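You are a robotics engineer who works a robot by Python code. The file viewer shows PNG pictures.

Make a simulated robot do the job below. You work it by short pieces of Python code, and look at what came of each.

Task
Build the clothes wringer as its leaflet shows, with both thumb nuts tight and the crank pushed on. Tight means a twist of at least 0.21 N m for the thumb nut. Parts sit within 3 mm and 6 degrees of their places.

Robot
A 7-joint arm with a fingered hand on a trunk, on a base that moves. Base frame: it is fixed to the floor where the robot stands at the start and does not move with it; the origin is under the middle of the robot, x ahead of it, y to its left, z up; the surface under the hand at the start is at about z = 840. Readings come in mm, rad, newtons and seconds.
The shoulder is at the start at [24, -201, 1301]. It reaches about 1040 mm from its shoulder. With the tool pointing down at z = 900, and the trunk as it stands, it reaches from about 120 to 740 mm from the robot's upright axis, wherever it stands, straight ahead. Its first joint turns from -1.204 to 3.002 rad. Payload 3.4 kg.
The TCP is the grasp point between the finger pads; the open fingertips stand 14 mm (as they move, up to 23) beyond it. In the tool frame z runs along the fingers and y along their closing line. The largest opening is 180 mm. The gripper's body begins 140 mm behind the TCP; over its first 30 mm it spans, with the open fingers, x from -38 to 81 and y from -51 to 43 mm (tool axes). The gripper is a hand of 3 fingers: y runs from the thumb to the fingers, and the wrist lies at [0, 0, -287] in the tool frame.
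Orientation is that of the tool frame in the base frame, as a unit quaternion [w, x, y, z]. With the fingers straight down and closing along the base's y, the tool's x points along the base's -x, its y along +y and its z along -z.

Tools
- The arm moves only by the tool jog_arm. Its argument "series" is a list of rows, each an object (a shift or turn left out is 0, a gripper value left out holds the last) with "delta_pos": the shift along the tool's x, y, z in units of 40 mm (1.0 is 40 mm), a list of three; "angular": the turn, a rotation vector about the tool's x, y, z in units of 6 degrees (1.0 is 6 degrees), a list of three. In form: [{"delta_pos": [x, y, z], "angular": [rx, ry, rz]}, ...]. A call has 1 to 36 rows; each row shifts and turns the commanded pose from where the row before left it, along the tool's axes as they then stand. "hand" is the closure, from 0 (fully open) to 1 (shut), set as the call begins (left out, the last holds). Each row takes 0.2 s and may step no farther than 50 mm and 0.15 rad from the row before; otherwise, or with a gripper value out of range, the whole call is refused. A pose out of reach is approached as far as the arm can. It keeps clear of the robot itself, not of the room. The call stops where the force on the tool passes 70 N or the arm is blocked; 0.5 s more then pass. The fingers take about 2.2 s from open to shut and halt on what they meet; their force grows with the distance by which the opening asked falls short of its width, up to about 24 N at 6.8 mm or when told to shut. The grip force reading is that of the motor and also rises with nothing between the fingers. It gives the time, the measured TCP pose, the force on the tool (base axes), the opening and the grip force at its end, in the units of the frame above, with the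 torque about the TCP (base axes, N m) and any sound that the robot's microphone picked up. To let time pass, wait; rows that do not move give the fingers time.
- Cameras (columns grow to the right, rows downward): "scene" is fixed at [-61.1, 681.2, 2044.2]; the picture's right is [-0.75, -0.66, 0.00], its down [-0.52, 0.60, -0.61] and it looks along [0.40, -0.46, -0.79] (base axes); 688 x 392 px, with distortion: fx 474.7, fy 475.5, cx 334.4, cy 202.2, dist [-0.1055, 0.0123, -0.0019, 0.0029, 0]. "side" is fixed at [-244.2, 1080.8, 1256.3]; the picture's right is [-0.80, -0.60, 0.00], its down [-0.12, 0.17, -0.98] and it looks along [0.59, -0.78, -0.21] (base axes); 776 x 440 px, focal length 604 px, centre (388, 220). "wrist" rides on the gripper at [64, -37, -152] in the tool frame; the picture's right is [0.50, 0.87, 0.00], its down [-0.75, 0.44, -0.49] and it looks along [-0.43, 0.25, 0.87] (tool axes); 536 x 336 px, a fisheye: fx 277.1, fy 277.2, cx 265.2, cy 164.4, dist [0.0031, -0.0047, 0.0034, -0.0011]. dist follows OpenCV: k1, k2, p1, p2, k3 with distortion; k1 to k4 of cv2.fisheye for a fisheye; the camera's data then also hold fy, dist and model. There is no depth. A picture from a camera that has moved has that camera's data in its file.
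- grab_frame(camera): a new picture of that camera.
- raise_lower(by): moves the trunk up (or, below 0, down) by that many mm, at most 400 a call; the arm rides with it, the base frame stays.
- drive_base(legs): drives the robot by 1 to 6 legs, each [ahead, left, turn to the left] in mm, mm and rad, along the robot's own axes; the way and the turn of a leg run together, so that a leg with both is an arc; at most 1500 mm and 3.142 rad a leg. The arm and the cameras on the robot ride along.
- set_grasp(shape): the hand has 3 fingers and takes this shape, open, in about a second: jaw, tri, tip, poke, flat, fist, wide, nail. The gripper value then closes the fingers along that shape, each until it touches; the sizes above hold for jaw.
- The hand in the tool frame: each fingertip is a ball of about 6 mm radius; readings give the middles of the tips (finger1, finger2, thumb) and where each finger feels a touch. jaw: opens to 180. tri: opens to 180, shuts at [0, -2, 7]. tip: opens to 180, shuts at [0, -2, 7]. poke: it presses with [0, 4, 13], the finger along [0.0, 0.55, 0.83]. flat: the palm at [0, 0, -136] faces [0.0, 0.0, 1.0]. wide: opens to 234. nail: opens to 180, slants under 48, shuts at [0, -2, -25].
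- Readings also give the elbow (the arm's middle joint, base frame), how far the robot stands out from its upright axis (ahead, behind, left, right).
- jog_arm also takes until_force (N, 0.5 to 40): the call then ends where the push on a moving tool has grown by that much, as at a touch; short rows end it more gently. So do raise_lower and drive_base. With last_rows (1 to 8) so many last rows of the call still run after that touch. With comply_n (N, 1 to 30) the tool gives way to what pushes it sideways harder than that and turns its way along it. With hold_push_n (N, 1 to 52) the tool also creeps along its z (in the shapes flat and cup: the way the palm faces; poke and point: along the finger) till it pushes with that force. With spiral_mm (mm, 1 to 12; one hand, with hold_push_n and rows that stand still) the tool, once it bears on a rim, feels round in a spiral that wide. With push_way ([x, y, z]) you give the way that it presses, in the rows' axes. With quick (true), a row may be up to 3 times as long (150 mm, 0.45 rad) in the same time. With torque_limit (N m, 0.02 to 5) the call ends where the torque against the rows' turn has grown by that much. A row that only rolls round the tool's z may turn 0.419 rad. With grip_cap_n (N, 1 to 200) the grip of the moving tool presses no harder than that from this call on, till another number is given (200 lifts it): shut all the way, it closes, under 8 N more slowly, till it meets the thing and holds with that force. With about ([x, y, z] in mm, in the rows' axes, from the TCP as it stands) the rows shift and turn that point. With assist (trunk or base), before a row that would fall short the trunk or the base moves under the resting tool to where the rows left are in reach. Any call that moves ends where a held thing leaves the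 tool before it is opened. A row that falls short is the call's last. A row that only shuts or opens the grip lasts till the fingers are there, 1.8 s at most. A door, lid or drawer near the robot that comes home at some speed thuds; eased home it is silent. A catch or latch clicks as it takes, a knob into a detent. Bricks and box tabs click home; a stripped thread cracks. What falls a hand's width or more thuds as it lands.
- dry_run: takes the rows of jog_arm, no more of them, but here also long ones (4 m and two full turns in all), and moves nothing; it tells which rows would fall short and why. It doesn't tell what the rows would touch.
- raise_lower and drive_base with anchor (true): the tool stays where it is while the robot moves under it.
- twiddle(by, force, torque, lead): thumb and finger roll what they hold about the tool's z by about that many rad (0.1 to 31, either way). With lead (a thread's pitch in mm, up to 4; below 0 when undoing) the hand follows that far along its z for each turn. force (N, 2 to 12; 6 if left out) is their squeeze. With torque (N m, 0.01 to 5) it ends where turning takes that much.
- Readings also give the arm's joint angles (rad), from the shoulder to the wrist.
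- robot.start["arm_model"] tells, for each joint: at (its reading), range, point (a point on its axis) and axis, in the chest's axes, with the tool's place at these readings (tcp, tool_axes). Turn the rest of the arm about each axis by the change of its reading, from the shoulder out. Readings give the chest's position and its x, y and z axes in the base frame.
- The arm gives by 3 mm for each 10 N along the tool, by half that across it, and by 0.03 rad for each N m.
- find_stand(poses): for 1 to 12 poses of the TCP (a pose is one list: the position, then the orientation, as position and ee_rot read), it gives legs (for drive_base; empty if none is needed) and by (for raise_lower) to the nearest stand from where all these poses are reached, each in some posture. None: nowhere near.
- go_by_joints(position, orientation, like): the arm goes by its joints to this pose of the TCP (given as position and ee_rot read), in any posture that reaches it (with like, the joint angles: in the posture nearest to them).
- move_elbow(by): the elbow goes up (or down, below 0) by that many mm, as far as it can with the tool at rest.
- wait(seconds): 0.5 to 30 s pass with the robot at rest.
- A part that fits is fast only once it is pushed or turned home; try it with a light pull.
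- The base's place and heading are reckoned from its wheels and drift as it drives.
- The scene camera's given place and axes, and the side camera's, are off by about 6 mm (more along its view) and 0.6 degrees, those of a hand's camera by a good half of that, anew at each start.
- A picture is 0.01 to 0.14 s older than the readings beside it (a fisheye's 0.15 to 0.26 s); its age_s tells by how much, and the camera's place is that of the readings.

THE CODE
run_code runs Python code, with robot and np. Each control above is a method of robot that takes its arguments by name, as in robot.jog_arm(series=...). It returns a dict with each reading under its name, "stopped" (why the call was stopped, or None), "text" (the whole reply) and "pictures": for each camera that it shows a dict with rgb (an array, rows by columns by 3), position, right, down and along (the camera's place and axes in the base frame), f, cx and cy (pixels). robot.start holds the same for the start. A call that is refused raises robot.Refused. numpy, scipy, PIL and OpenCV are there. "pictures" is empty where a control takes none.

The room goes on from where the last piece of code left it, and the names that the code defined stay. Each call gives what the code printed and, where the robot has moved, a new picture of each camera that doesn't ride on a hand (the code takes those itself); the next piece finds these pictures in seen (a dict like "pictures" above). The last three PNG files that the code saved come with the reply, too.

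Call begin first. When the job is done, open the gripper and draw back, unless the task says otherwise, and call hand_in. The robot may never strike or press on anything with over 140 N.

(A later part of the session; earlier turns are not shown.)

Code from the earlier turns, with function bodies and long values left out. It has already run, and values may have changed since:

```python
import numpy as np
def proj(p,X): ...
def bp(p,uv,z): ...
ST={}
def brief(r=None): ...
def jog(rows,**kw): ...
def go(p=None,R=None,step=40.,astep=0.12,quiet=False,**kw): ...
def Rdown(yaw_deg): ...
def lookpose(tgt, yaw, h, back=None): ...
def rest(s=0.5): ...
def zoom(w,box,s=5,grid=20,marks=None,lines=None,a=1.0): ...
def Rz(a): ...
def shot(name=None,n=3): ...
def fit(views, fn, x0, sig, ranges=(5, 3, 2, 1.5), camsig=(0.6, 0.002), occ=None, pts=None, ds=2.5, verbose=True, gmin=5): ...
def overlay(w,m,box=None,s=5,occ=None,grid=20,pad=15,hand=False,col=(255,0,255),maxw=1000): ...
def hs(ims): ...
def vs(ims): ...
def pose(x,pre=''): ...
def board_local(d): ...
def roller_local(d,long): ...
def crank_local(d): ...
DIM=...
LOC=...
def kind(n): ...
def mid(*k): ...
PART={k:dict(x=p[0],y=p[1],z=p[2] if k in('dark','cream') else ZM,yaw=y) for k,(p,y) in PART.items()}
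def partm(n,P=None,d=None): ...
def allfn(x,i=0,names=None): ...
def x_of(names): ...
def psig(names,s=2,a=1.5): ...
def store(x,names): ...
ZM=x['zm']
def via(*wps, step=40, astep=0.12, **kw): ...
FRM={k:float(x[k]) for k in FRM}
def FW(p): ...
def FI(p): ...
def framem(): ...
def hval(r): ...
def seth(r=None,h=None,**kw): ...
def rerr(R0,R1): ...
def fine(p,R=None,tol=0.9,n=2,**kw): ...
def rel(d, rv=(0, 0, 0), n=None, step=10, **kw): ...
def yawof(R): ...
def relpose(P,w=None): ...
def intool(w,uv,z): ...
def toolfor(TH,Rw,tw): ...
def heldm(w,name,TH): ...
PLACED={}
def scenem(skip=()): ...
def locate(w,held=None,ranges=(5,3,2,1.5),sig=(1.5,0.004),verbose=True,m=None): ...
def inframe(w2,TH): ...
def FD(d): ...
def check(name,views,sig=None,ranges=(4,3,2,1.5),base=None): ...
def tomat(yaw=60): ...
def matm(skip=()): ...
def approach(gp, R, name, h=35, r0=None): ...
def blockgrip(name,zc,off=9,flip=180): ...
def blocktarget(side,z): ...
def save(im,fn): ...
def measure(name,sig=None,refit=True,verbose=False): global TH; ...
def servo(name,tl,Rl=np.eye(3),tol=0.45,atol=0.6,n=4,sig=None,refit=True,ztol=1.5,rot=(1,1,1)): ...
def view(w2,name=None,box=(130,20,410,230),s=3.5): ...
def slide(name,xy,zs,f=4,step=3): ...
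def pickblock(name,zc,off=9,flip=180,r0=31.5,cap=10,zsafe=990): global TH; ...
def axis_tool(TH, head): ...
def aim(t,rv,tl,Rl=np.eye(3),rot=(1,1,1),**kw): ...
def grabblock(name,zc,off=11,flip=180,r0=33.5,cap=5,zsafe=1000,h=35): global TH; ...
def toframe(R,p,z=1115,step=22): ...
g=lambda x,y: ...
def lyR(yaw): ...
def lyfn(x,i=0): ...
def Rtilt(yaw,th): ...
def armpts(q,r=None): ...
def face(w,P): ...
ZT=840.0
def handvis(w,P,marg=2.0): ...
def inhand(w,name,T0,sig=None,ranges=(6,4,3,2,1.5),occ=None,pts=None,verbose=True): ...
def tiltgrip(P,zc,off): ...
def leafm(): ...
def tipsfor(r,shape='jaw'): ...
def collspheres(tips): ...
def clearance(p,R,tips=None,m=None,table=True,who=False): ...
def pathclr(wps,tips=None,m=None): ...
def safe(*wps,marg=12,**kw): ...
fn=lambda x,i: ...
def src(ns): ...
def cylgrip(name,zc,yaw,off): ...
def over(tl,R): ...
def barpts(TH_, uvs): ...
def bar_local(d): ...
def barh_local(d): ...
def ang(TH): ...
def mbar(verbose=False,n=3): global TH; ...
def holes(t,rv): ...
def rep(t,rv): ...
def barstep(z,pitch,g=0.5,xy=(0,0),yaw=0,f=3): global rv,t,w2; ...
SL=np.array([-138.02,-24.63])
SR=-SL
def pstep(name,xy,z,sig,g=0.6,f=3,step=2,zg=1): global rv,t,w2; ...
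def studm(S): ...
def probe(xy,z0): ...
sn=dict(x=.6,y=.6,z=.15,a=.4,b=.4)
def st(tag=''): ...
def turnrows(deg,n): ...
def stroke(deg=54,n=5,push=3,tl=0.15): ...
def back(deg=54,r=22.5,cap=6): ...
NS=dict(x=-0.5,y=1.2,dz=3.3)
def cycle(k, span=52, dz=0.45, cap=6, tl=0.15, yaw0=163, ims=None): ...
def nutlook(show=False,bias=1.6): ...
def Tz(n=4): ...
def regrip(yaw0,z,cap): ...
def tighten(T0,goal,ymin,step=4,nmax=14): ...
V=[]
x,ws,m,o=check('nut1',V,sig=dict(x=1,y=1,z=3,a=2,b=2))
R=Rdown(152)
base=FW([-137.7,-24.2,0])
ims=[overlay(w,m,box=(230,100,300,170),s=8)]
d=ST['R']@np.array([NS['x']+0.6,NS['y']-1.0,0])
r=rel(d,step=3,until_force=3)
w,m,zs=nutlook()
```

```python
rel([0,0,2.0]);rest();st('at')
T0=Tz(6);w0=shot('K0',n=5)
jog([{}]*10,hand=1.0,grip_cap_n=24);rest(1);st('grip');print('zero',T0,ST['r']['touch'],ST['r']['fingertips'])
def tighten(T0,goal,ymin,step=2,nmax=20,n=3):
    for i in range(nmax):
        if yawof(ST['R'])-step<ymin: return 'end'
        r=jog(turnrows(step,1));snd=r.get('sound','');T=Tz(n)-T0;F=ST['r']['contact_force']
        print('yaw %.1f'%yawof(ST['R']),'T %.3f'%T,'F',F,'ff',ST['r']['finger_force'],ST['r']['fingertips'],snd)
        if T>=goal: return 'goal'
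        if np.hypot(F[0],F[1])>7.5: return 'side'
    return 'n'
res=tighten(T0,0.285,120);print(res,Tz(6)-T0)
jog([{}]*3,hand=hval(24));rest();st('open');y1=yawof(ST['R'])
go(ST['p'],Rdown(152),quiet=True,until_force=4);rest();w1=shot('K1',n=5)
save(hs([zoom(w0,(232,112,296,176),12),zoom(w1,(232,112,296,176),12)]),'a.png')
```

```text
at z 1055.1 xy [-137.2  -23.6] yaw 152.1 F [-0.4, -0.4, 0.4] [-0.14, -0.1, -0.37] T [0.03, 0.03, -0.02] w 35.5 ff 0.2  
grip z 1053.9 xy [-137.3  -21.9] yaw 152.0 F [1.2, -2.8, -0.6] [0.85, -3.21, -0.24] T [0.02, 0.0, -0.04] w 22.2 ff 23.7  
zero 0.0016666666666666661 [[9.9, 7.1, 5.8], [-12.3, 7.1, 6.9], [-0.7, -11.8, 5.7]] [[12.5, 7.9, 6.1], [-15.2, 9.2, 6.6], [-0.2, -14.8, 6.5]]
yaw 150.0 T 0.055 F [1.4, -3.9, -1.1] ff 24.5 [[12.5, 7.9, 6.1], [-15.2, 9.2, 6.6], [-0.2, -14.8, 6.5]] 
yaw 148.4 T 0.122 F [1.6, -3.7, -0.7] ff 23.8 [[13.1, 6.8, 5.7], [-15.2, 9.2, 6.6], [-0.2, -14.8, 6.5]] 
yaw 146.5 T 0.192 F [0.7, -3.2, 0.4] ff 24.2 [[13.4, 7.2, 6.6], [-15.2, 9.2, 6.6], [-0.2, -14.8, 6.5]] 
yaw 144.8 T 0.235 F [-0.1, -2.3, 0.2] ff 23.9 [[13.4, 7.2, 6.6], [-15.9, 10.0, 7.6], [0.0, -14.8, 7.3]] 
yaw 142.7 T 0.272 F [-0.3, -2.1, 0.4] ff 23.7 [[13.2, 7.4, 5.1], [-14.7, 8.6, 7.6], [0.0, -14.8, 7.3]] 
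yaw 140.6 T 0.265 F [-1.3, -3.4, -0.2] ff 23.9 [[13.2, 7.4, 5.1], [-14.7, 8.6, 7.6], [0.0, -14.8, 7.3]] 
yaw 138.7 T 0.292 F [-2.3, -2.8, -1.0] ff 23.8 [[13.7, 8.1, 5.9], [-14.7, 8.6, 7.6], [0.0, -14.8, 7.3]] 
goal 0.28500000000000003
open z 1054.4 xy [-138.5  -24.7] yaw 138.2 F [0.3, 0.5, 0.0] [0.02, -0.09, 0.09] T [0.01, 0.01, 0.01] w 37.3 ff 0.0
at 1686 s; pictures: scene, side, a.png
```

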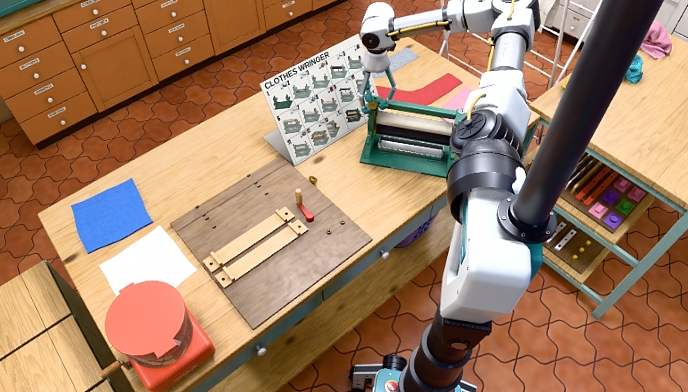

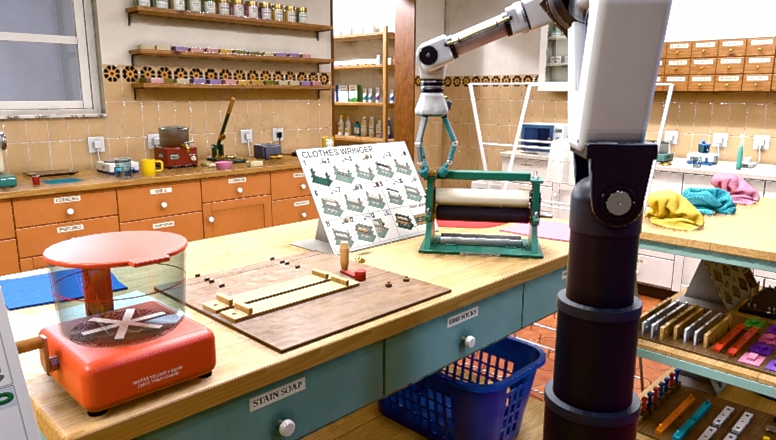

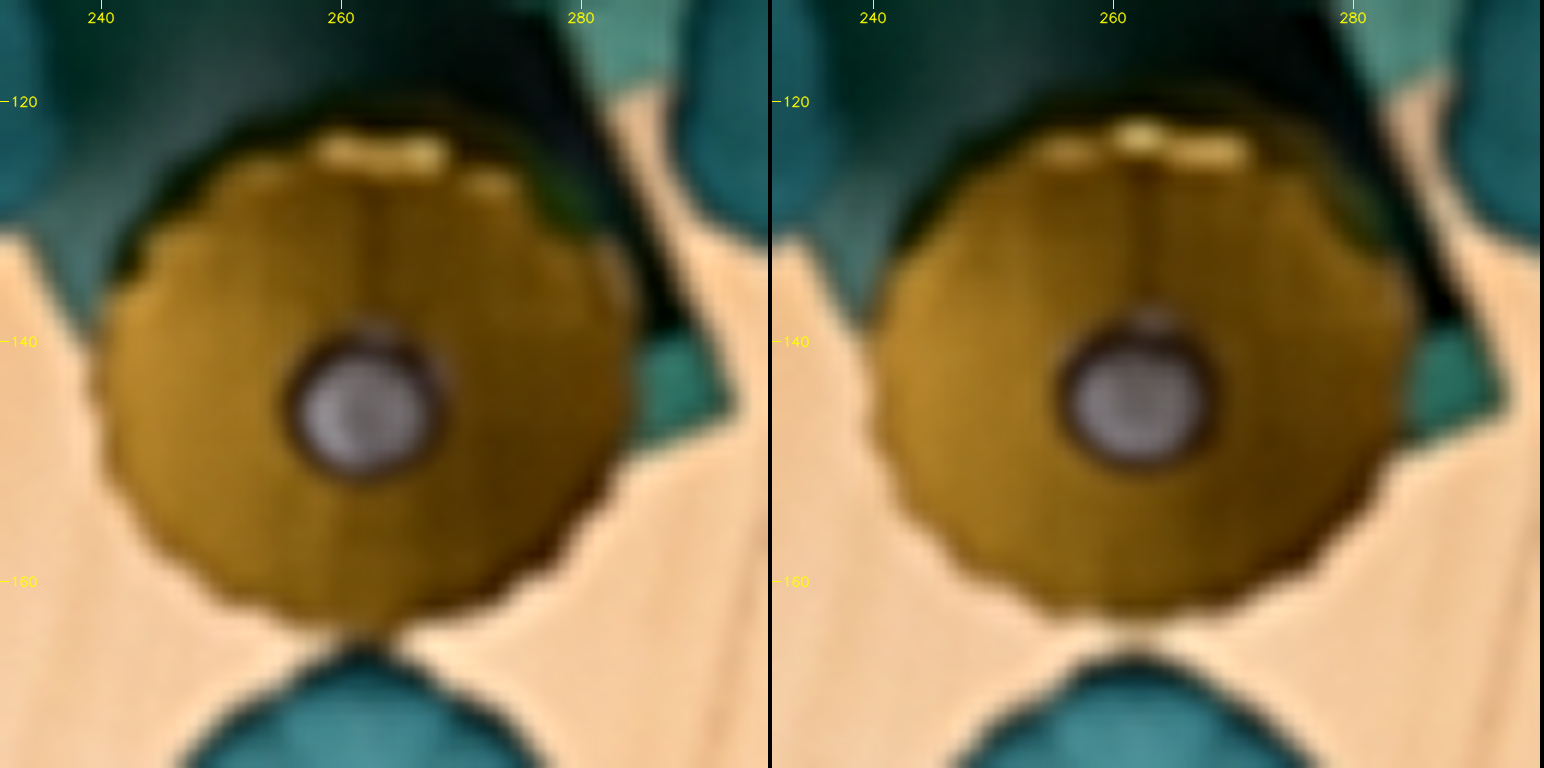

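```python
rel([0,0,45],step=8,until_force=5);seth(45)
P=PART['nut2'];c=np.array([P['x'],P['y'],850]);V=[]
via(([620,-150,1100],Rdown(120)))
for yaw,hh in((112,905),(22,905)):
    p,R=lookpose(c,yaw,hh);safe((p+[0,0,60],R),(p,R),marg=10);rest();V.append(shot())
x,V2=fit(V,lambda x,i:partm('nut2',x),P,dict(x=2,y=2,z=2,rx=5,ry=5),camsig=None,ds=1,ranges=(4,3,2,1.5));PART['nut2']=x
ims=[]
for v in V:
    u=proj(v,c[None])[0];ims.append(overlay(v,partm('nut2'),box=(u[0]-50,u[1]-50,u[0]+50,u[1]+50),s=9))
save(hs(ims),'a.png')
```

```text
clearance [24.58  1.91]
Traceback (most recent call last):
  File "code155", line 5, in <module>
    p,R=lookpose(c,yaw,hh);safe((p+[0,0,60],R),(p,R),marg=10);rest();V.append(shot())
                           ~~~~^^^^^^^^^^^^^^^^^^^^^^^^^^^^^^
  File "code86", line 27, in safe
    if c.min()<marg: print('clearance',c);raise Exception('too near')
                                          ^^^^^^^^^^^^^^^^^^^^^^^^^^^
Exception: too near
at 1694 s; pictures: scene, side
```

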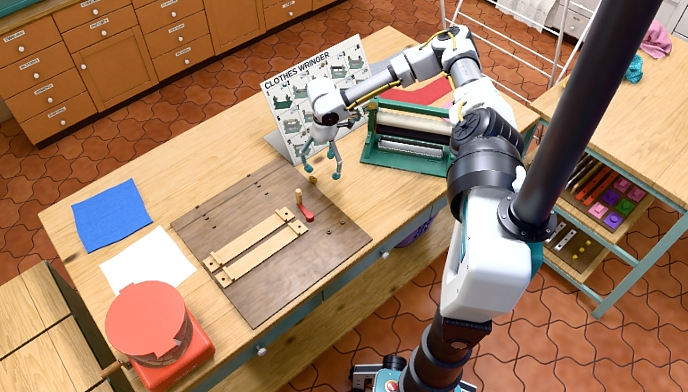

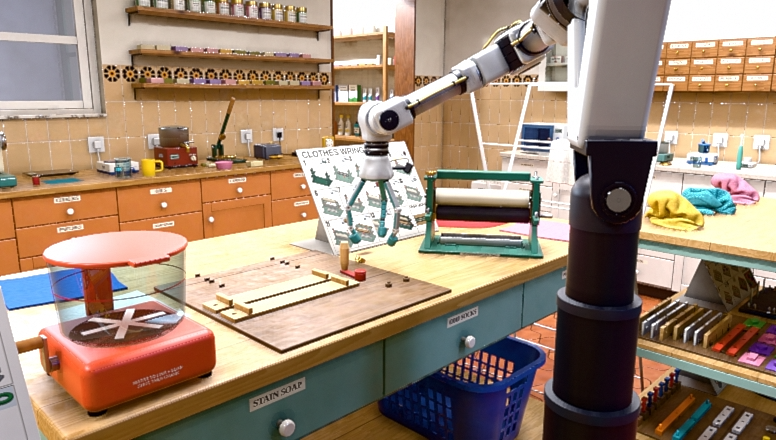

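```python
x,V2=fit(V,lambda x,i:partm('nut2',x),P,dict(x=2,y=2,z=1,rx=4,ry=4),camsig=None,ds=1,ranges=(4,3,2,1.5));PART['nut2']=x
v=V[0];u=proj(v,c[None])[0]
save(hs([overlay(v,partm('nut2'),box=(u[0]-50,u[1]-50,u[0]+50,u[1]+50),s=9),zoom(v,(u[0]-50,u[1]-50,u[0]+50,u[1]+50),9)]),'a.png')
```

```text
fit x=675.24(0.53) y=-30.09(0.46) z=844.50(0.82) rx=30.75(1.72) ry=-0.76(2.12) | n=217 med=0.45
at 1694 s; pictures: a.png
```

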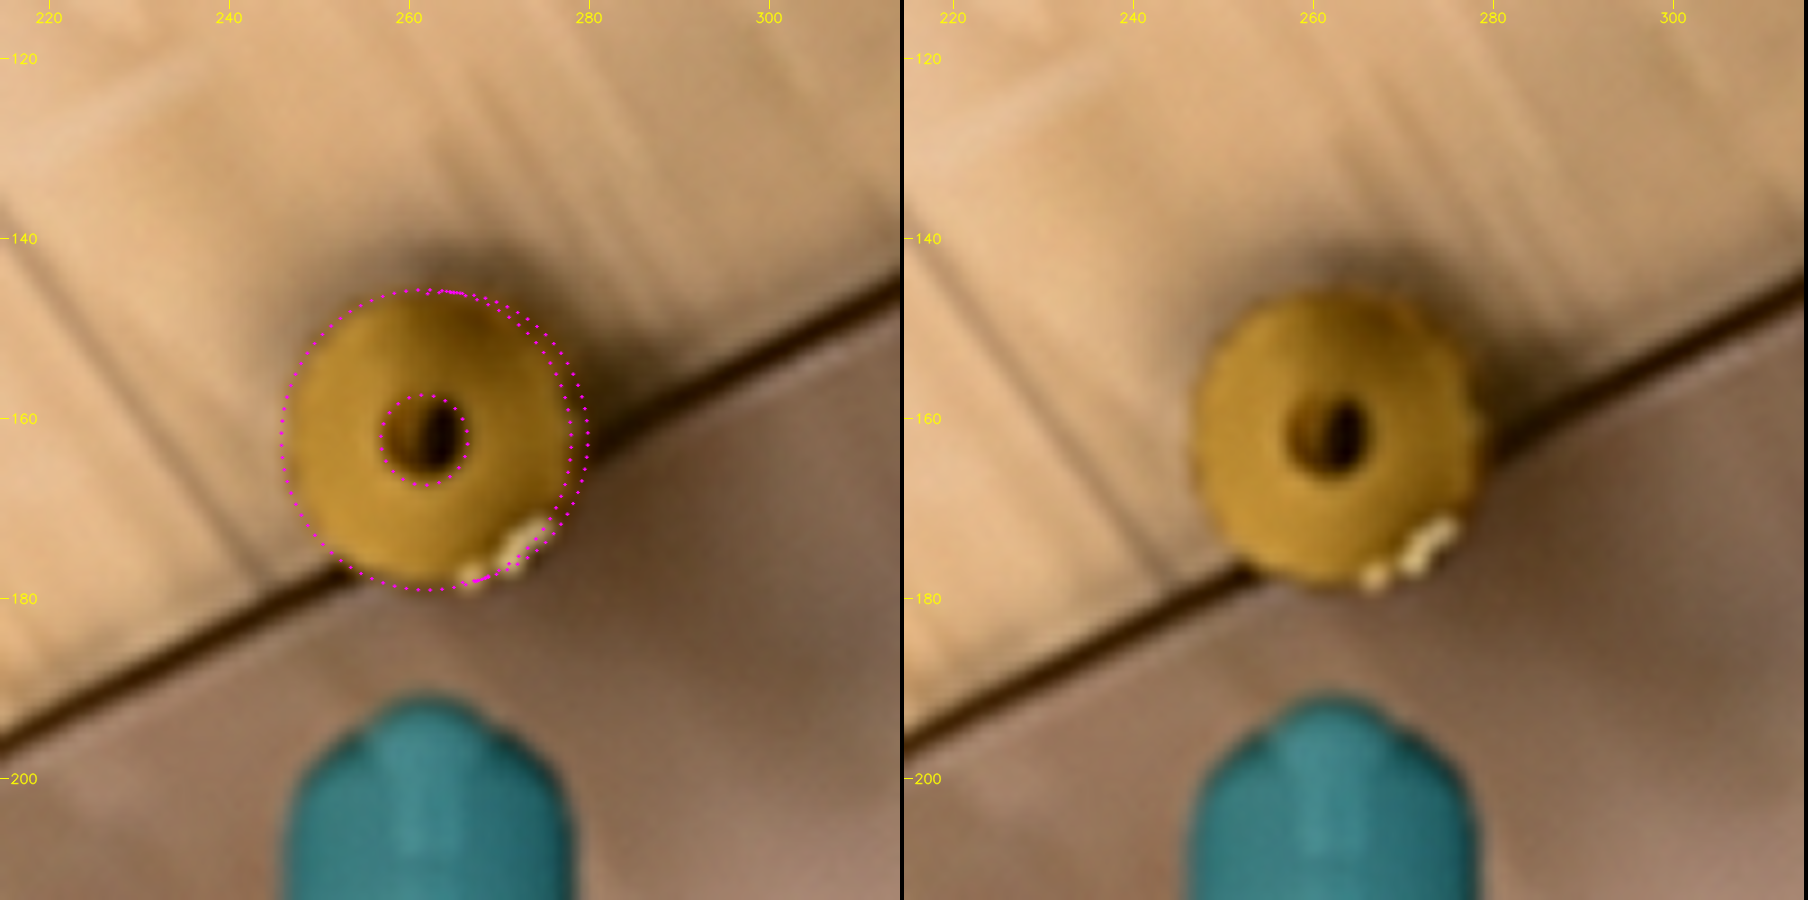

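```python
E=[bp(v,np.array(q,float),ZM) for q in((240,184),(295,156.5))];print(E)
u_=np.array([np.cos(np.radians(262.3)),np.sin(np.radians(262.3)),0]);P=PART['nut2'];o_=np.array([P['x'],P['y'],0])
print('edge behind origin',(o_-E[0])@u_,(o_-E[1])@u_)
seth(9.5);R=Rdown(142.3)
p0=o_-u_*27+[0,0,865.5]
safe((p0+[0,0,30],R),marg=10);fine(p0,R,step=6,until_force=3);st();brief()
ims=[zoom(shot(),(200,70,330,200),4.5)]
for d in(12,8):
    r=rel(u_*d,step=2,until_force=3);rest();brief();ims.append(zoom(shot(),(200,70,330,200),4.5))
    if r['stopped']: break
save(hs(ims),'a.png')
```

```text
[array([705.23, -28.78, 849.77]), array([650.15, -20.82, 849.77])]
edge behind origin 5.323450718137796 5.832054626559052
 z 865.2 xy [-307.8 -230.4] yaw 142.2 F [0.6, -0.4, -0.5] None T [-0.01, 0.02, 0.01] w 6.8 ff 0.0  
t=1701.0 p=[678.5, -3.9, 865.6] z=[-0. -0. -1.] y=[-0.79  0.61  0.  ] F=[0.6, -0.4, -0.5] T=[-0.01, 0.02, 0.01] w=6.8 ff=0.0 {"joints allow a turn about the tool's z of": [4.538, -1.396]}
t=1703.7 p=[678.1, -15.2, 864.9] z=[-0. -0. -1.] y=[-0.79  0.61  0.  ] F=[-0.4, -0.2, 0.0] T=[-0.03, -0.02, 0.0] w=6.8 ff=0.3 {'mean force': [0.22, 0.35, 0.37]}
t=1706.1 p=[676.1, -23.2, 866.5] z=[-0. -0. -1.] y=[-0.79  0.61  0.  ] F=[-0.1, 0.6, -0.2] T=[-0.02, 0.01, -0.02] w=6.8 ff=0.1 {'mean force': [-0.07, 0.29, 0.05]}
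at 1707 s; pictures: scene, side, a.png
```

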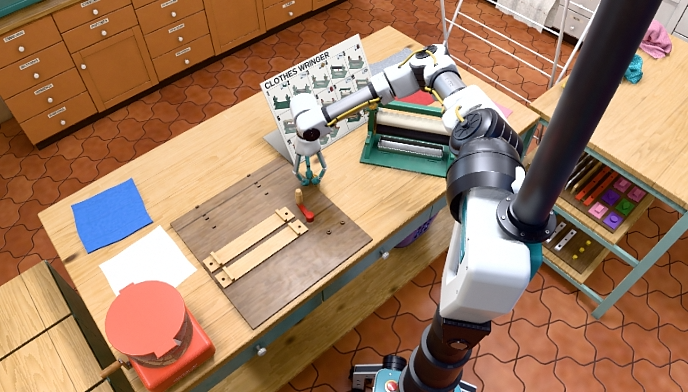

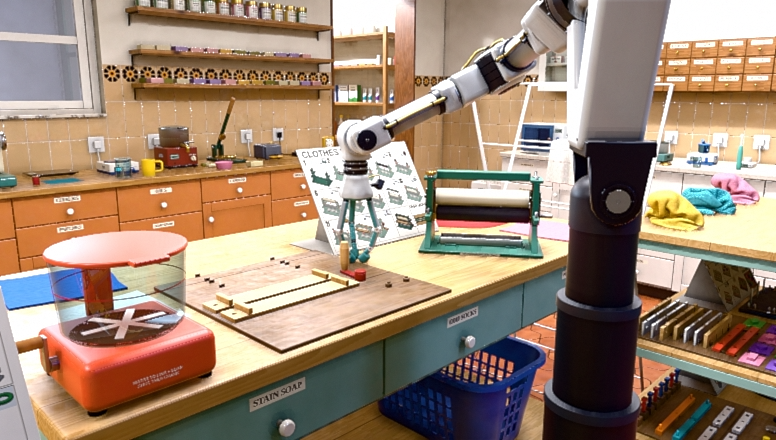

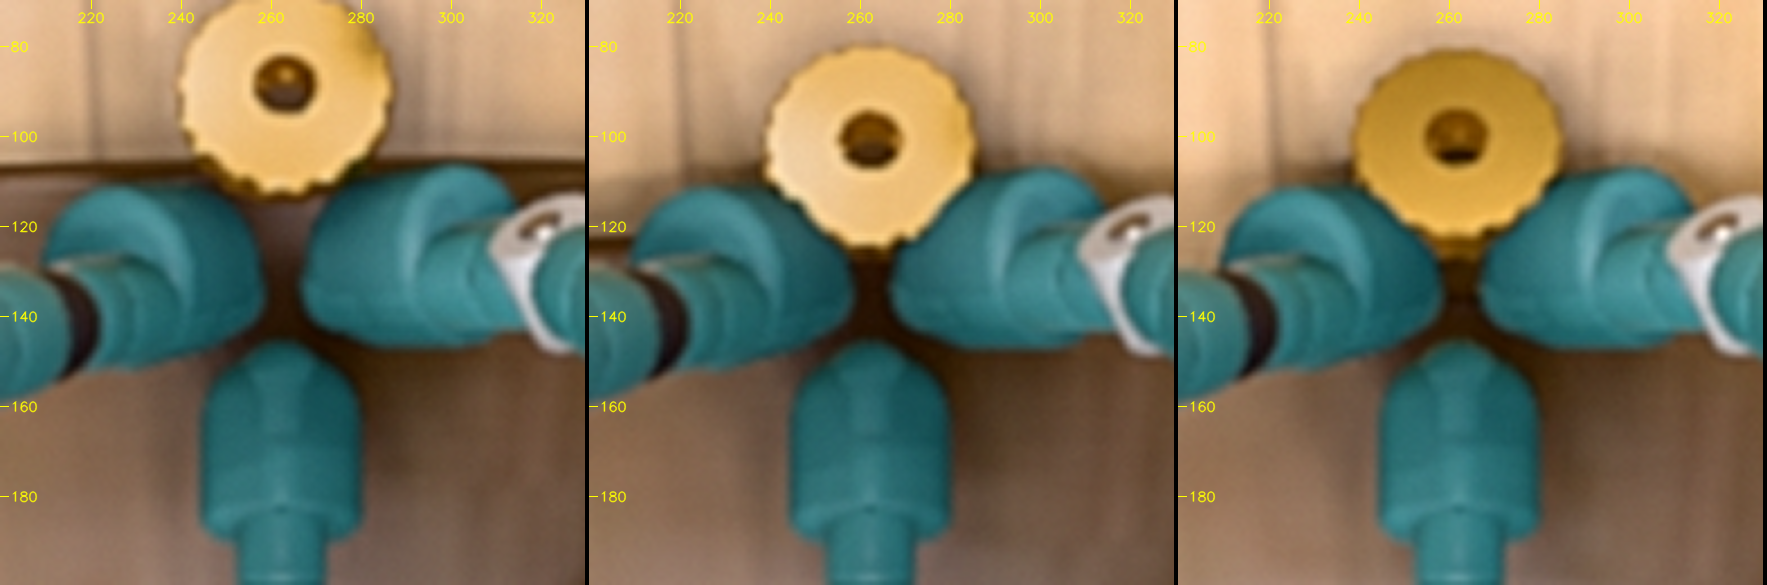

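```python
r=rel(u_*9,step=2,until_force=3);rest();brief();ims=[zoom(shot(),(200,60,330,190),5)]
r=rel(-u_*6+[0,0,3],step=2);rest();ims.append(zoom(shot(),(200,60,330,190),5))
r=rel([0,0,30],step=8);seth(27);w=shot('N7');ims.append(zoom(w,(200,40,330,170),5))
save(hs(ims),'a.png')
```

```text
t=1708.9 p=[675.3, -33.6, 865.3] z=[-0. -0. -1.] y=[-0.79  0.61  0.  ] F=[-0.3, 0.0, -0.8] T=[0.0, 0.0, 0.0] w=6.8 ff=0.1 {'mean force': [0.06, 0.49, -0.08]}
at 1715 s; pictures: scene, side, a.png
```

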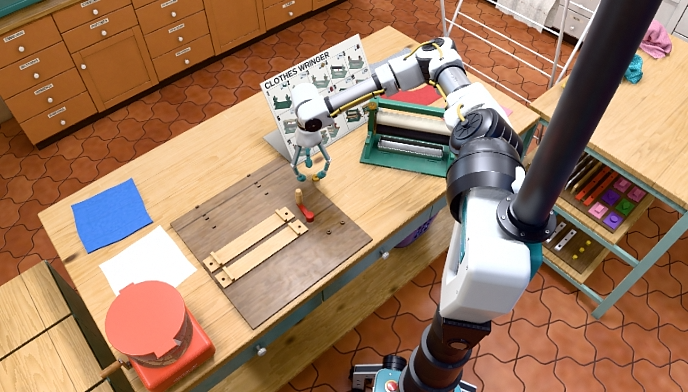

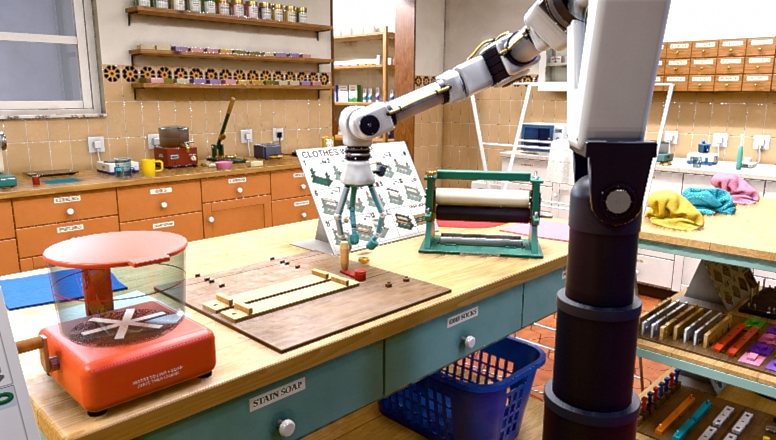

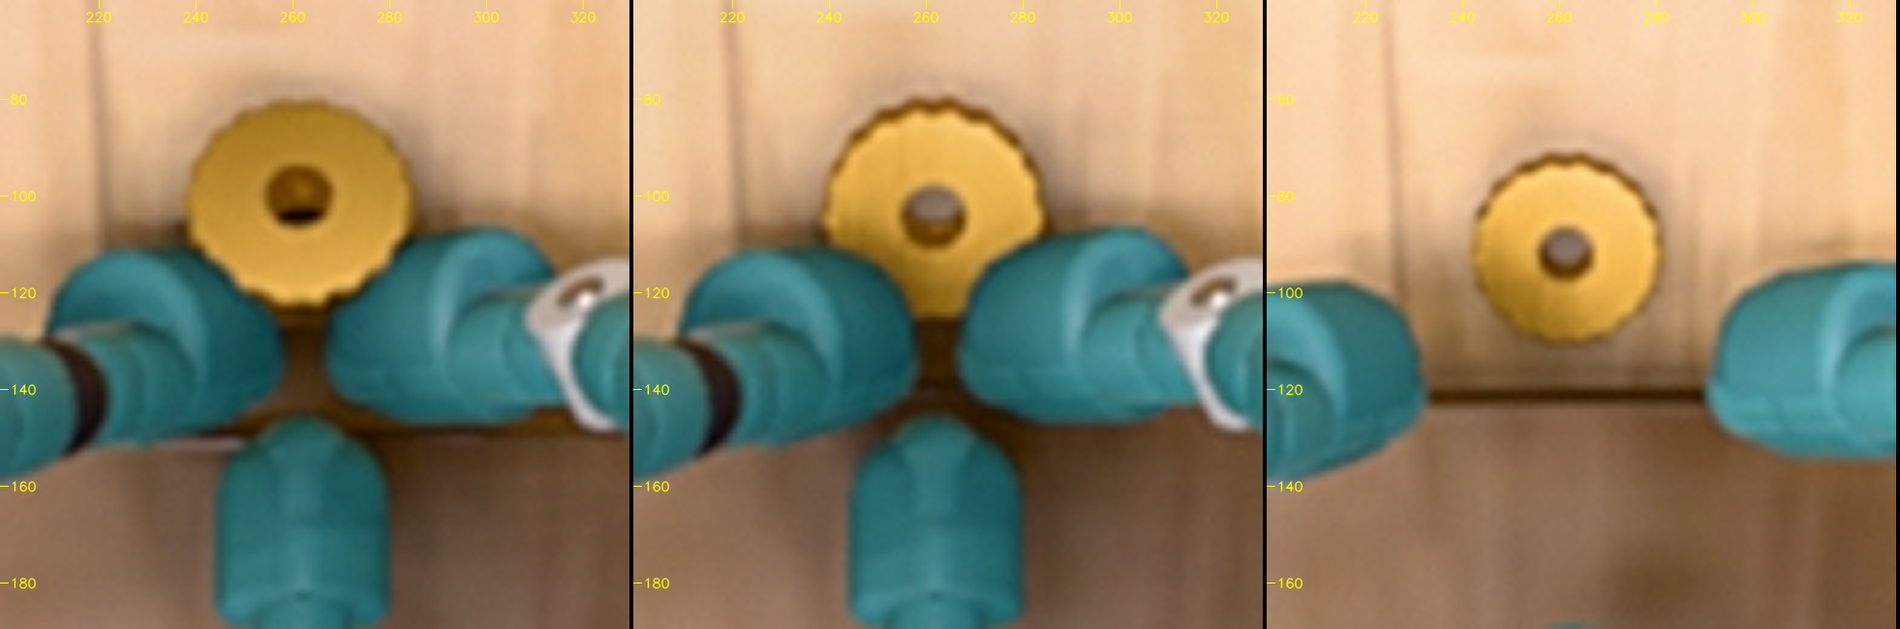

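```python
q=bp(w,np.array([261.5,92.]),852.);P=dict(x=q[0],y=q[1],z=ZT,yaw=0)
P,_=fit([w],lambda x,i:LOC['nuth'](DIM).tf(*pose(x)),P,dict(x=2,y=2),camsig=None,ds=1,ranges=(3,2,1.5));PART['nut2']=P
print('from the mat',(np.array([P['x'],P['y'],0])-E[0])@u_)
R=Rdown(82.3);seth(25)
safe(([P['x'],P['y'],885],R),marg=8);fine([P['x'],P['y'],878],R)
w=shot('N5');T0_=relpose(P,w);T1,m=inhand(w,'nuth',T0_,sig=dict(x=2,y=2,z=.5),ranges=(3,2,1.5));print(T0_[1],T1[1])
r=rel(ST['R']@[T1[1][0]+0.5,T1[1][1]-1,0]+[0,0,856.2-ST['p'][2]],step=5,until_force=3);rest();brief()
w=shot('N6');T1,m=inhand(w,'nuth',(T1[0],np.array([0,1,ST['p'][2]-ZT])),sig=dict(x=2,y=2,z=.5),ranges=(3,2,1.5));print(T1[1]);im0=overlay(w,m,box=(220,105,310,195),s=9)
r=jog([{}]*10,hand=1.0,grip_cap_n=5);brief();print(r['fingertips'],r.get('touch'))
rel([0,0,4],step=4);rest(2)
w=shot('g');TH,m=inhand(w,'nuth',T1,sig=dict(x=2,y=2,z=.3,a=1,b=1),ranges=(4,3,2,1.5));print(TH[1],ST['r']['fingertips'],ST['r'].get('touch'),ST['r']['mean force'])
save(hs([im0,overlay(w,m,box=(220,105,310,195),s=9)]),'a.png')
```

```text
fit x=672.87(0.09) y=-46.44(0.10) | n=145 med=0.31
from the mat 21.837770527601737
fit x=-0.66(0.20) y=-1.33(0.16) z=0.26(0.47) | n=67 med=0.27
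[-0.81  0.68 35.96] [-1.48 -0.64 36.22]
t=1723.2 p=[673.4, -48.9, 855.3] z=[-0.01 -0.01 -1.  ] y=[ 0.14  0.99 -0.01] F=[0.3, -0.2, 0.1] T=[0.0, -0.04, 0.0] w=38.1 ff=0.2 {'mean force': [-0.07, -0.13, 0.33]}
fit x=-0.45(0.20) y=0.80(0.15) z=0.19(0.45) | n=72 med=0.22
[-0.45  1.8  15.39]
t=1726.5 p=[673.4, -48.9, 855.2] z=[-0.01 -0.01 -1.  ] y=[ 0.14  0.99 -0.01] F=[0.4, -0.4, 0.8] T=[0.01, 0.0, -0.03] w=22.4 ff=5.3 {'mean force': [-0.03, 0.02, 0.22], 'touch': [[12.0, 6.0, 7.9], [-12.1, 4.7, 7.6], [-0.2, -14.3, 6.8]], "joints allow a turn about the tool's z of": [3.491, -2.443]}
[[15.0, 8.8, 7.3], [-15.4, 8.3, 7.1], [0.0, -17.9, 7.3]] [[12.0, 6.0, 7.9], [-12.1, 4.7, 7.6], [-0.2, -14.3, 6.8]]
fit x=-0.58(0.25) y=-1.85(0.23) z=0.03(0.29) a=-0.12(0.91) b=0.14(0.86) | n=47 med=0.14
[-1.03 -0.05 15.41] [[14.8, 7.9, 8.1], [-14.5, 8.3, 6.9], [0.0, -17.9, 7.3]] [[12.0, 4.9, 8.6], [-12.3, 5.9, 8.0], [0.2, -13.7, 7.1]] [-0.33, -0.08, -0.45]
at 1730 s; pictures: scene, side, a.png
```

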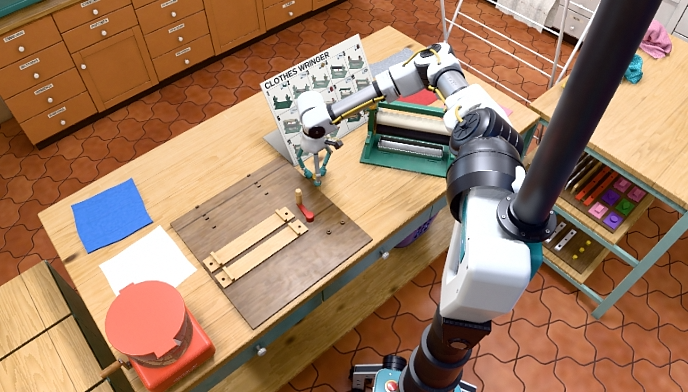

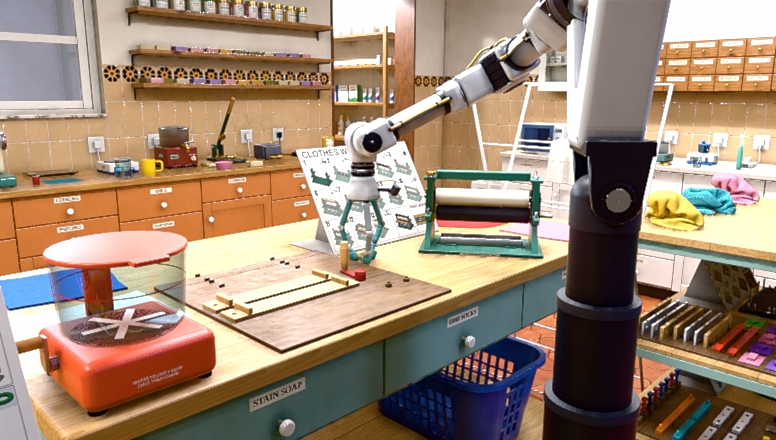

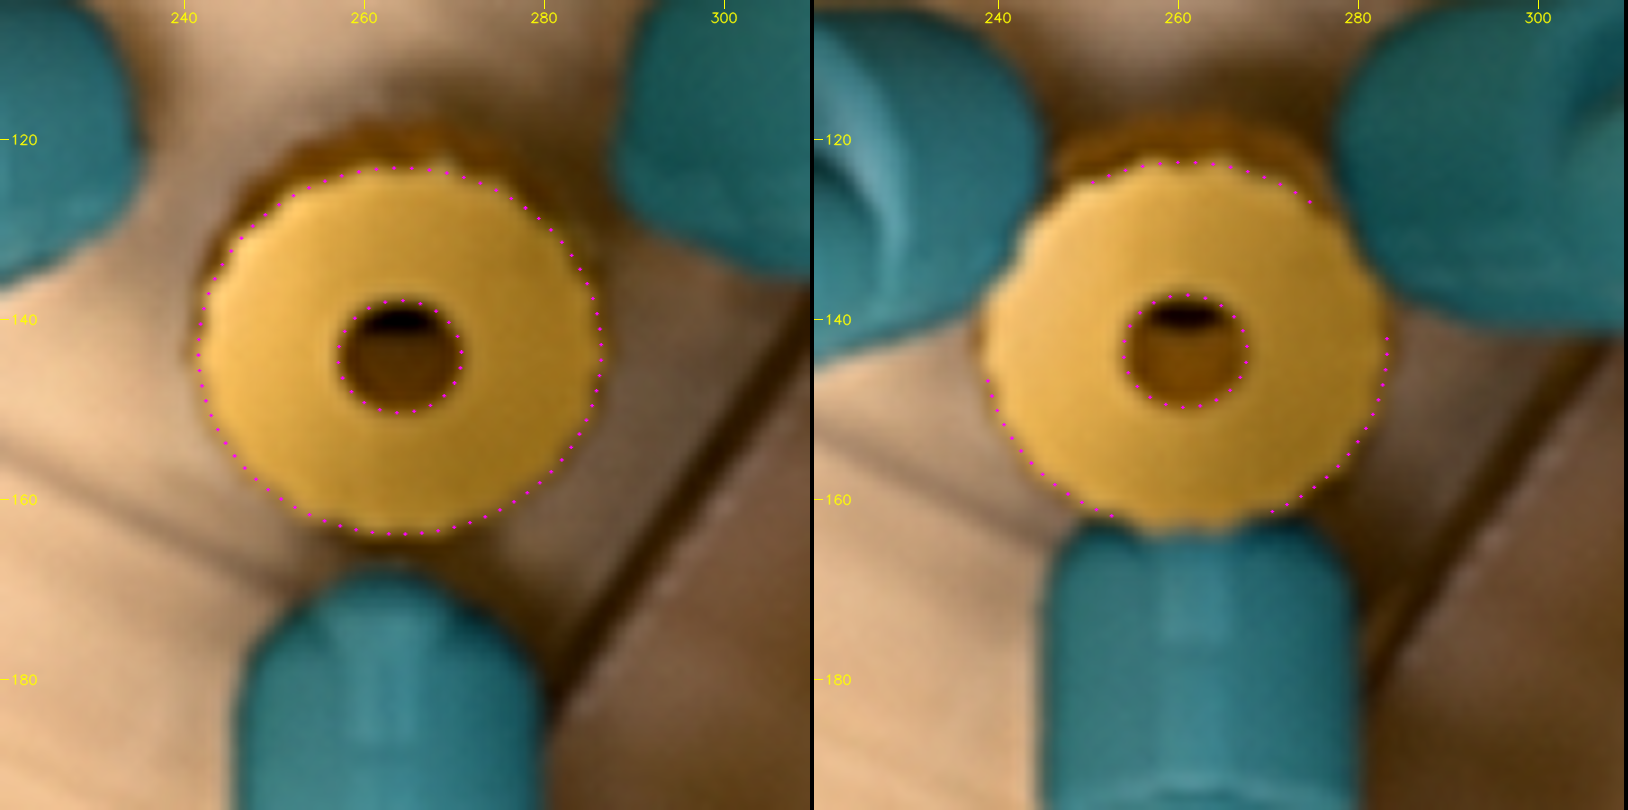

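```python
R=Rdown(77);TH=(R.T@Rz(FRM['fyaw']),np.array([-1.0,0,15.4]))
safe((ST['p']+[0,0,60],None),([620,-100,1030],R),([570,-190,1100],R),(over([*SR,1082],R),R),step=18,astep=0.06,marg=8)
rest();brief();t,rv,w2=measure('nuth',sig=sn,verbose=True);print(t,rv,TH[1])
r=aim(t,rv,[*SR,1063],rot=(0,0,0),step=4,until_force=3);t,rv,w2=measure('nuth',sig=sn)
for i in range(4):
    pstep('nuth',SR,1055.5,sn)
    if np.abs(t[:2]-SR).max()<0.4: break
ims=[]
for i in range(12):
    e=SR-t[:2]
    if np.abs(e).max()>1.5: e=e*0
    r=rel(FD([*(e*0.4),-1.5]),step=1.5,until_force=3.5);s=r['stopped'];t,rv,w2=measure('nuth',sig=sn)
    print('err',t[:2]-SR,'z %.2f'%t[2],'kin z %.2f'%(FI(ST['p']+ST['R']@TH[1])[2]),'TH',TH[1],'F',ST['r']['mean force'],'STOP' if s else '')
    ims.append(zoom(w2,(247,128,275,158),5.5))
    if s or ST['r']['mean force'][2]>1.2: break
save(hs(ims),'a.png')
```

```text
t=1738.8 p=[397.2, -434.9, 1097.3] z=[ 0.  0. -1.] y=[0.22 0.97 0.  ] F=[1.1, -0.1, -0.6] T=[0.0, 0.0, 0.0] w=24.4 ff=5.3 {'mean force': [0.29, 0.33, -0.43], 'touch': [[11.7, 5.3, 7.5], [-12.5, 5.2, 7.0], [0.5, -14.0, 7.0]]}
fit x=-0.33(0.17) y=0.14(0.16) z=-0.02(0.15) a=0.03(0.39) b=0.00(0.39) | n=46 med=0.25
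fit  | n=1672 med=0.30
[ 138.4    25.06 1079.38] [0.02 0.57 0.16] [-1.33  0.14 15.38]
err [ 0.51 -0.13] z 1056.38 kin z 1059.00 rv [0.07 0.62 0.16] TH [-1.15 -0.11 15.38] F [0.13, 0.15, -0.65] ff 5.0 
err [-0.43 -0.1 ] z 1054.87 kin z 1057.10 rv [0.09 0.64 0.16] TH [-1.09 -0.12 15.37] F [-0.15, 0.16, -0.73] ff 5.0 
err [0.09 0.07] z 1055.95 kin z 1057.61 rv [0.12 0.68 0.15] TH [-1.15 -0.17 15.37] F [0.32, 0.42, -1.06] ff 5.9 
err [0.49 0.46] z 1054.11 kin z 1054.60 TH [-1.23 -0.87 15.36] F [0.33, 0.17, -0.47] 
err [0.76 0.17] z 1052.50 kin z 1053.01 TH [-1.27 -0.95 15.35] F [0.01, 0.74, -0.53] 
err [0.82 0.64] z 1050.92 kin z 1052.22 TH [-1.17 -1.1  15.35] F [0.19, 0.3, -0.28] 
err [0.85 0.57] z 1047.66 kin z 1051.53 TH [-1.26 -1.16 15.34] F [0.32, 0.65, 0.28] 
err [-0.88  0.27] z 1047.54 kin z 1049.94 TH [-1.39 -0.99 15.33] F [0.27, 0.47, 0.1] 
err [-0.7  -0.33] z 1045.99 kin z 1048.04 TH [-1.4  -1.1  15.32] F [0.02, -0.26, -0.8] 
err [-0.55  0.11] z 1044.98 kin z 1046.66 TH [-1.53 -0.9  15.31] F [1.13, 1.11, -0.02] 
err [-0.52 -0.57] z 1043.67 kin z 1044.27 TH [-1.39 -0.62 15.3 ] F [2.33, 0.71, 0.7] 
err [-0.97 -0.32] z 1041.96 kin z 1043.69 TH [-1.59 -0.12 15.29] F [2.29, 1.22, -1.33] 
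err [-1.26 -0.36] z 1041.37 kin z 1043.21 TH [-1.86  0.2  15.27] F [2.29, 1.69, -0.48] 
err [-1.57 -0.37] z 1040.76 kin z 1041.93 TH [-2.12  0.47 15.24] F [1.88, 2.02, 1.37]
at 1760 s; pictures: scene, side, a.png
```

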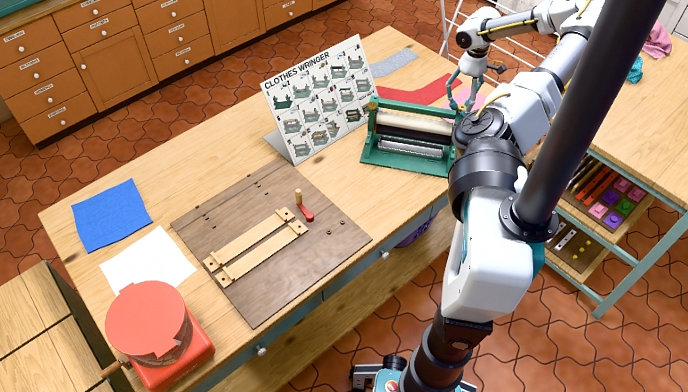

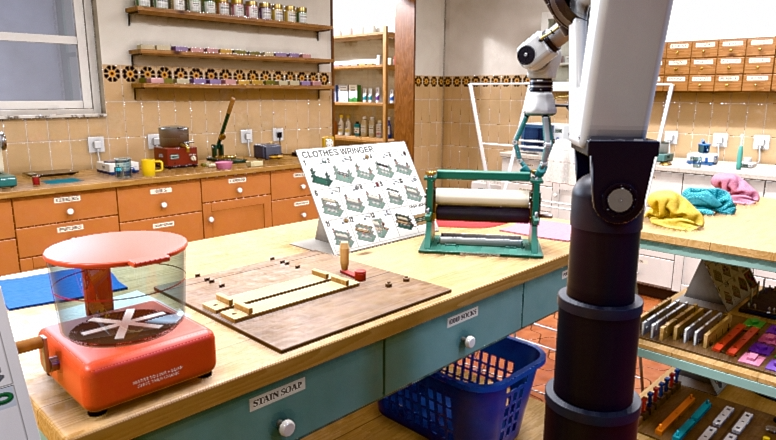

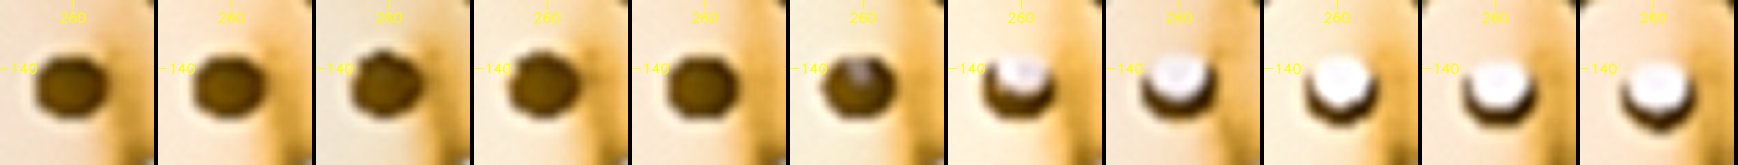

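```python
rel([0.5,0.5,0]);r=jog(turnrows(26,4),torque_limit=0.13);st('turn')
jog([{}]*2,hand=hval(22.5));NS.update(x=-1,y=0.5,dz=3.3);w,m,zs=nutlook();print(NS,zs);ims=[overlay(w,m,box=(238,118,290,172),s=6,grid=0)]
for k in range(9):
    if cycle(k,ims=ims,cap=7,tl=0.13,yaw0=103): break
save(vs([hs(ims[:5]),hs(ims[-5:])]),'a.png')
```

```text
turn z 1056.9 xy [137.1  25.2] yaw 51.2 F [3.9, 0.8, 2.8] None T [0.04, 0.0, 0.06] w 25.5 ff 4.9  
{'x': -0.6618003301551048, 'y': -0.34292901816925014, 'dz': 3.1625864314984455} 3.071031252948387
0 dz 3.08 xy -1.4 1.5 z 1057.5 yaw 51 Tz 0.06 F [0.5, 1.5, -0.4] 
1 dz 2.89 xy -0.8 0.6 z 1057.4 yaw 51 Tz 0.03 F [-2.1, 1.3, -1.5] 
2 dz 3.14 xy -1.0 0.8 z 1060.1 yaw 51 Tz 0.04 F [0.0, 1.5, -0.9] 
3 dz 2.74 xy -0.8 1.1 z 1059.8 yaw 51 Tz 0.01 F [-1.4, 1.2, 0.1] 
4 dz 2.83 xy -1.4 1.0 z 1059.3 yaw 51 Tz 0.05 F [-0.9, 0.5, 0.0] 
5 dz 2.58 xy -0.8 1.3 z 1059.3 yaw 50 Tz 0.02 F [-2.1, 1.5, 0.2] 
6 dz 2.55 xy -0.2 0.9 z 1058.6 yaw 51 Tz 0.04 F [-0.8, 1.3, -1.0] 
7 dz 2.53 xy 0.2 0.9 z 1060.6 yaw 51 Tz 0.04 F [-1.5, 1.4, -0.2] 
8 dz 2.52 xy -0.7 0.9 z 1059.1 yaw 51 Tz 0.02 F [0.2, 1.3, 0.1]
at 1835 s; pictures: scene, side, a.png
```

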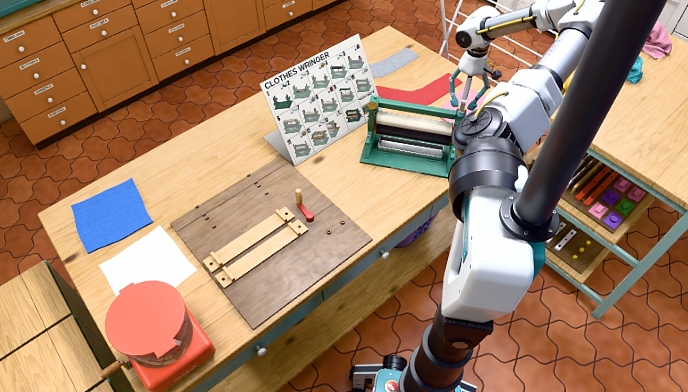

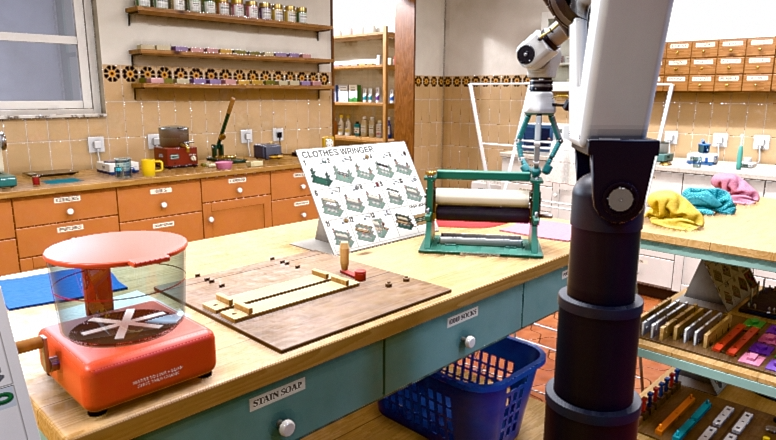

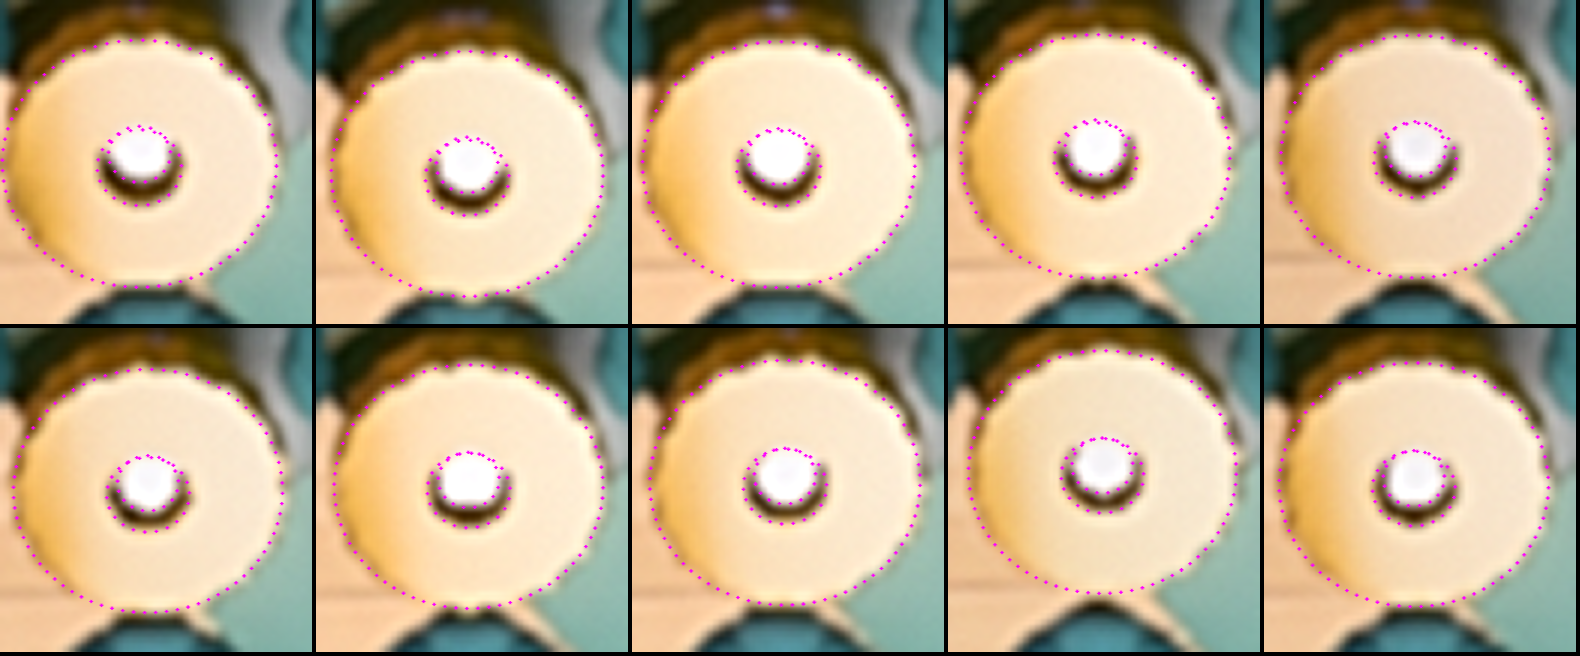

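```python
ims=[]
for k in range(9,24):
    NS['dz']-=0.4
    if cycle(k,ims=ims,cap=7,tl=0.13,yaw0=103): break
save(vs([hs(ims[i:i+5]) for i in range(0,len(ims),5)]) if len(ims)%5==0 else hs(ims[-5:]),'a.png')
```

```text
9 dz 2.25 xy -0.4 0.7 z 1058.6 yaw 51 Tz 0.0 F [0.5, 1.2, -0.7] 
10 dz 1.96 xy 0.3 1.5 z 1058.3 yaw 51 Tz 0.02 F [-0.3, 1.1, 0.5] 
11 dz 1.71 xy -1.6 1.7 z 1060.0 yaw 51 Tz 0.01 F [1.0, 2.3, -0.6] 
12 dz 1.67 xy -1.3 0.9 z 1058.6 yaw 51 Tz 0.06 F [-0.2, 1.8, -0.3] 
13 dz 1.25 xy -0.7 1.1 z 1056.5 yaw 51 Tz 0.03 F [-1.2, 1.1, -0.2] 
14 dz 1.12 xy -0.9 0.8 z 1057.4 yaw 51 Tz 0.02 F [-1.0, 2.1, 0.7] 
15 dz 0.71 xy -0.4 0.8 z 1056.9 yaw 51 Tz 0.05 F [-1.8, 1.2, 0.1] 
16 dz 0.42 xy -0.6 1.3 z 1058.8 yaw 51 Tz 0.03 F [0.1, 0.6, 0.2] 
17 dz 0.99 xy -1.3 0.8 z 1057.1 yaw 51 Tz 0.01 F [-0.9, 0.6, 0.1] 
18 dz 0.80 xy -1.0 1.2 z 1056.9 yaw 51 Tz -0.01 F [-1.5, 0.9, -0.3] 
19 dz 0.67 xy -0.3 1.0 z 1057.5 yaw 51 Tz 0.01 F [-2.9, 3.4, 0.2] 
20 dz 0.21 xy -1.5 0.9 z 1056.2 yaw 51 Tz 0.03 F [-1.0, 0.9, 0.4] 
21 dz 0.44 xy -0.5 1.6 z 1056.9 yaw 51 Tz 0.02 F [-2.6, 3.0, 0.1] 
22 dz 0.60 xy -0.6 1.3 z 1057.3 yaw 51 Tz 0.03 F [-1.7, 2.8, 0.0] 
23 dz 0.46 xy -0.0 1.4 z 1056.7 yaw 51 Tz 0.04 F [-0.1, 0.3, 0.2]
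at 1951 s; pictures: scene, side, a.png
```

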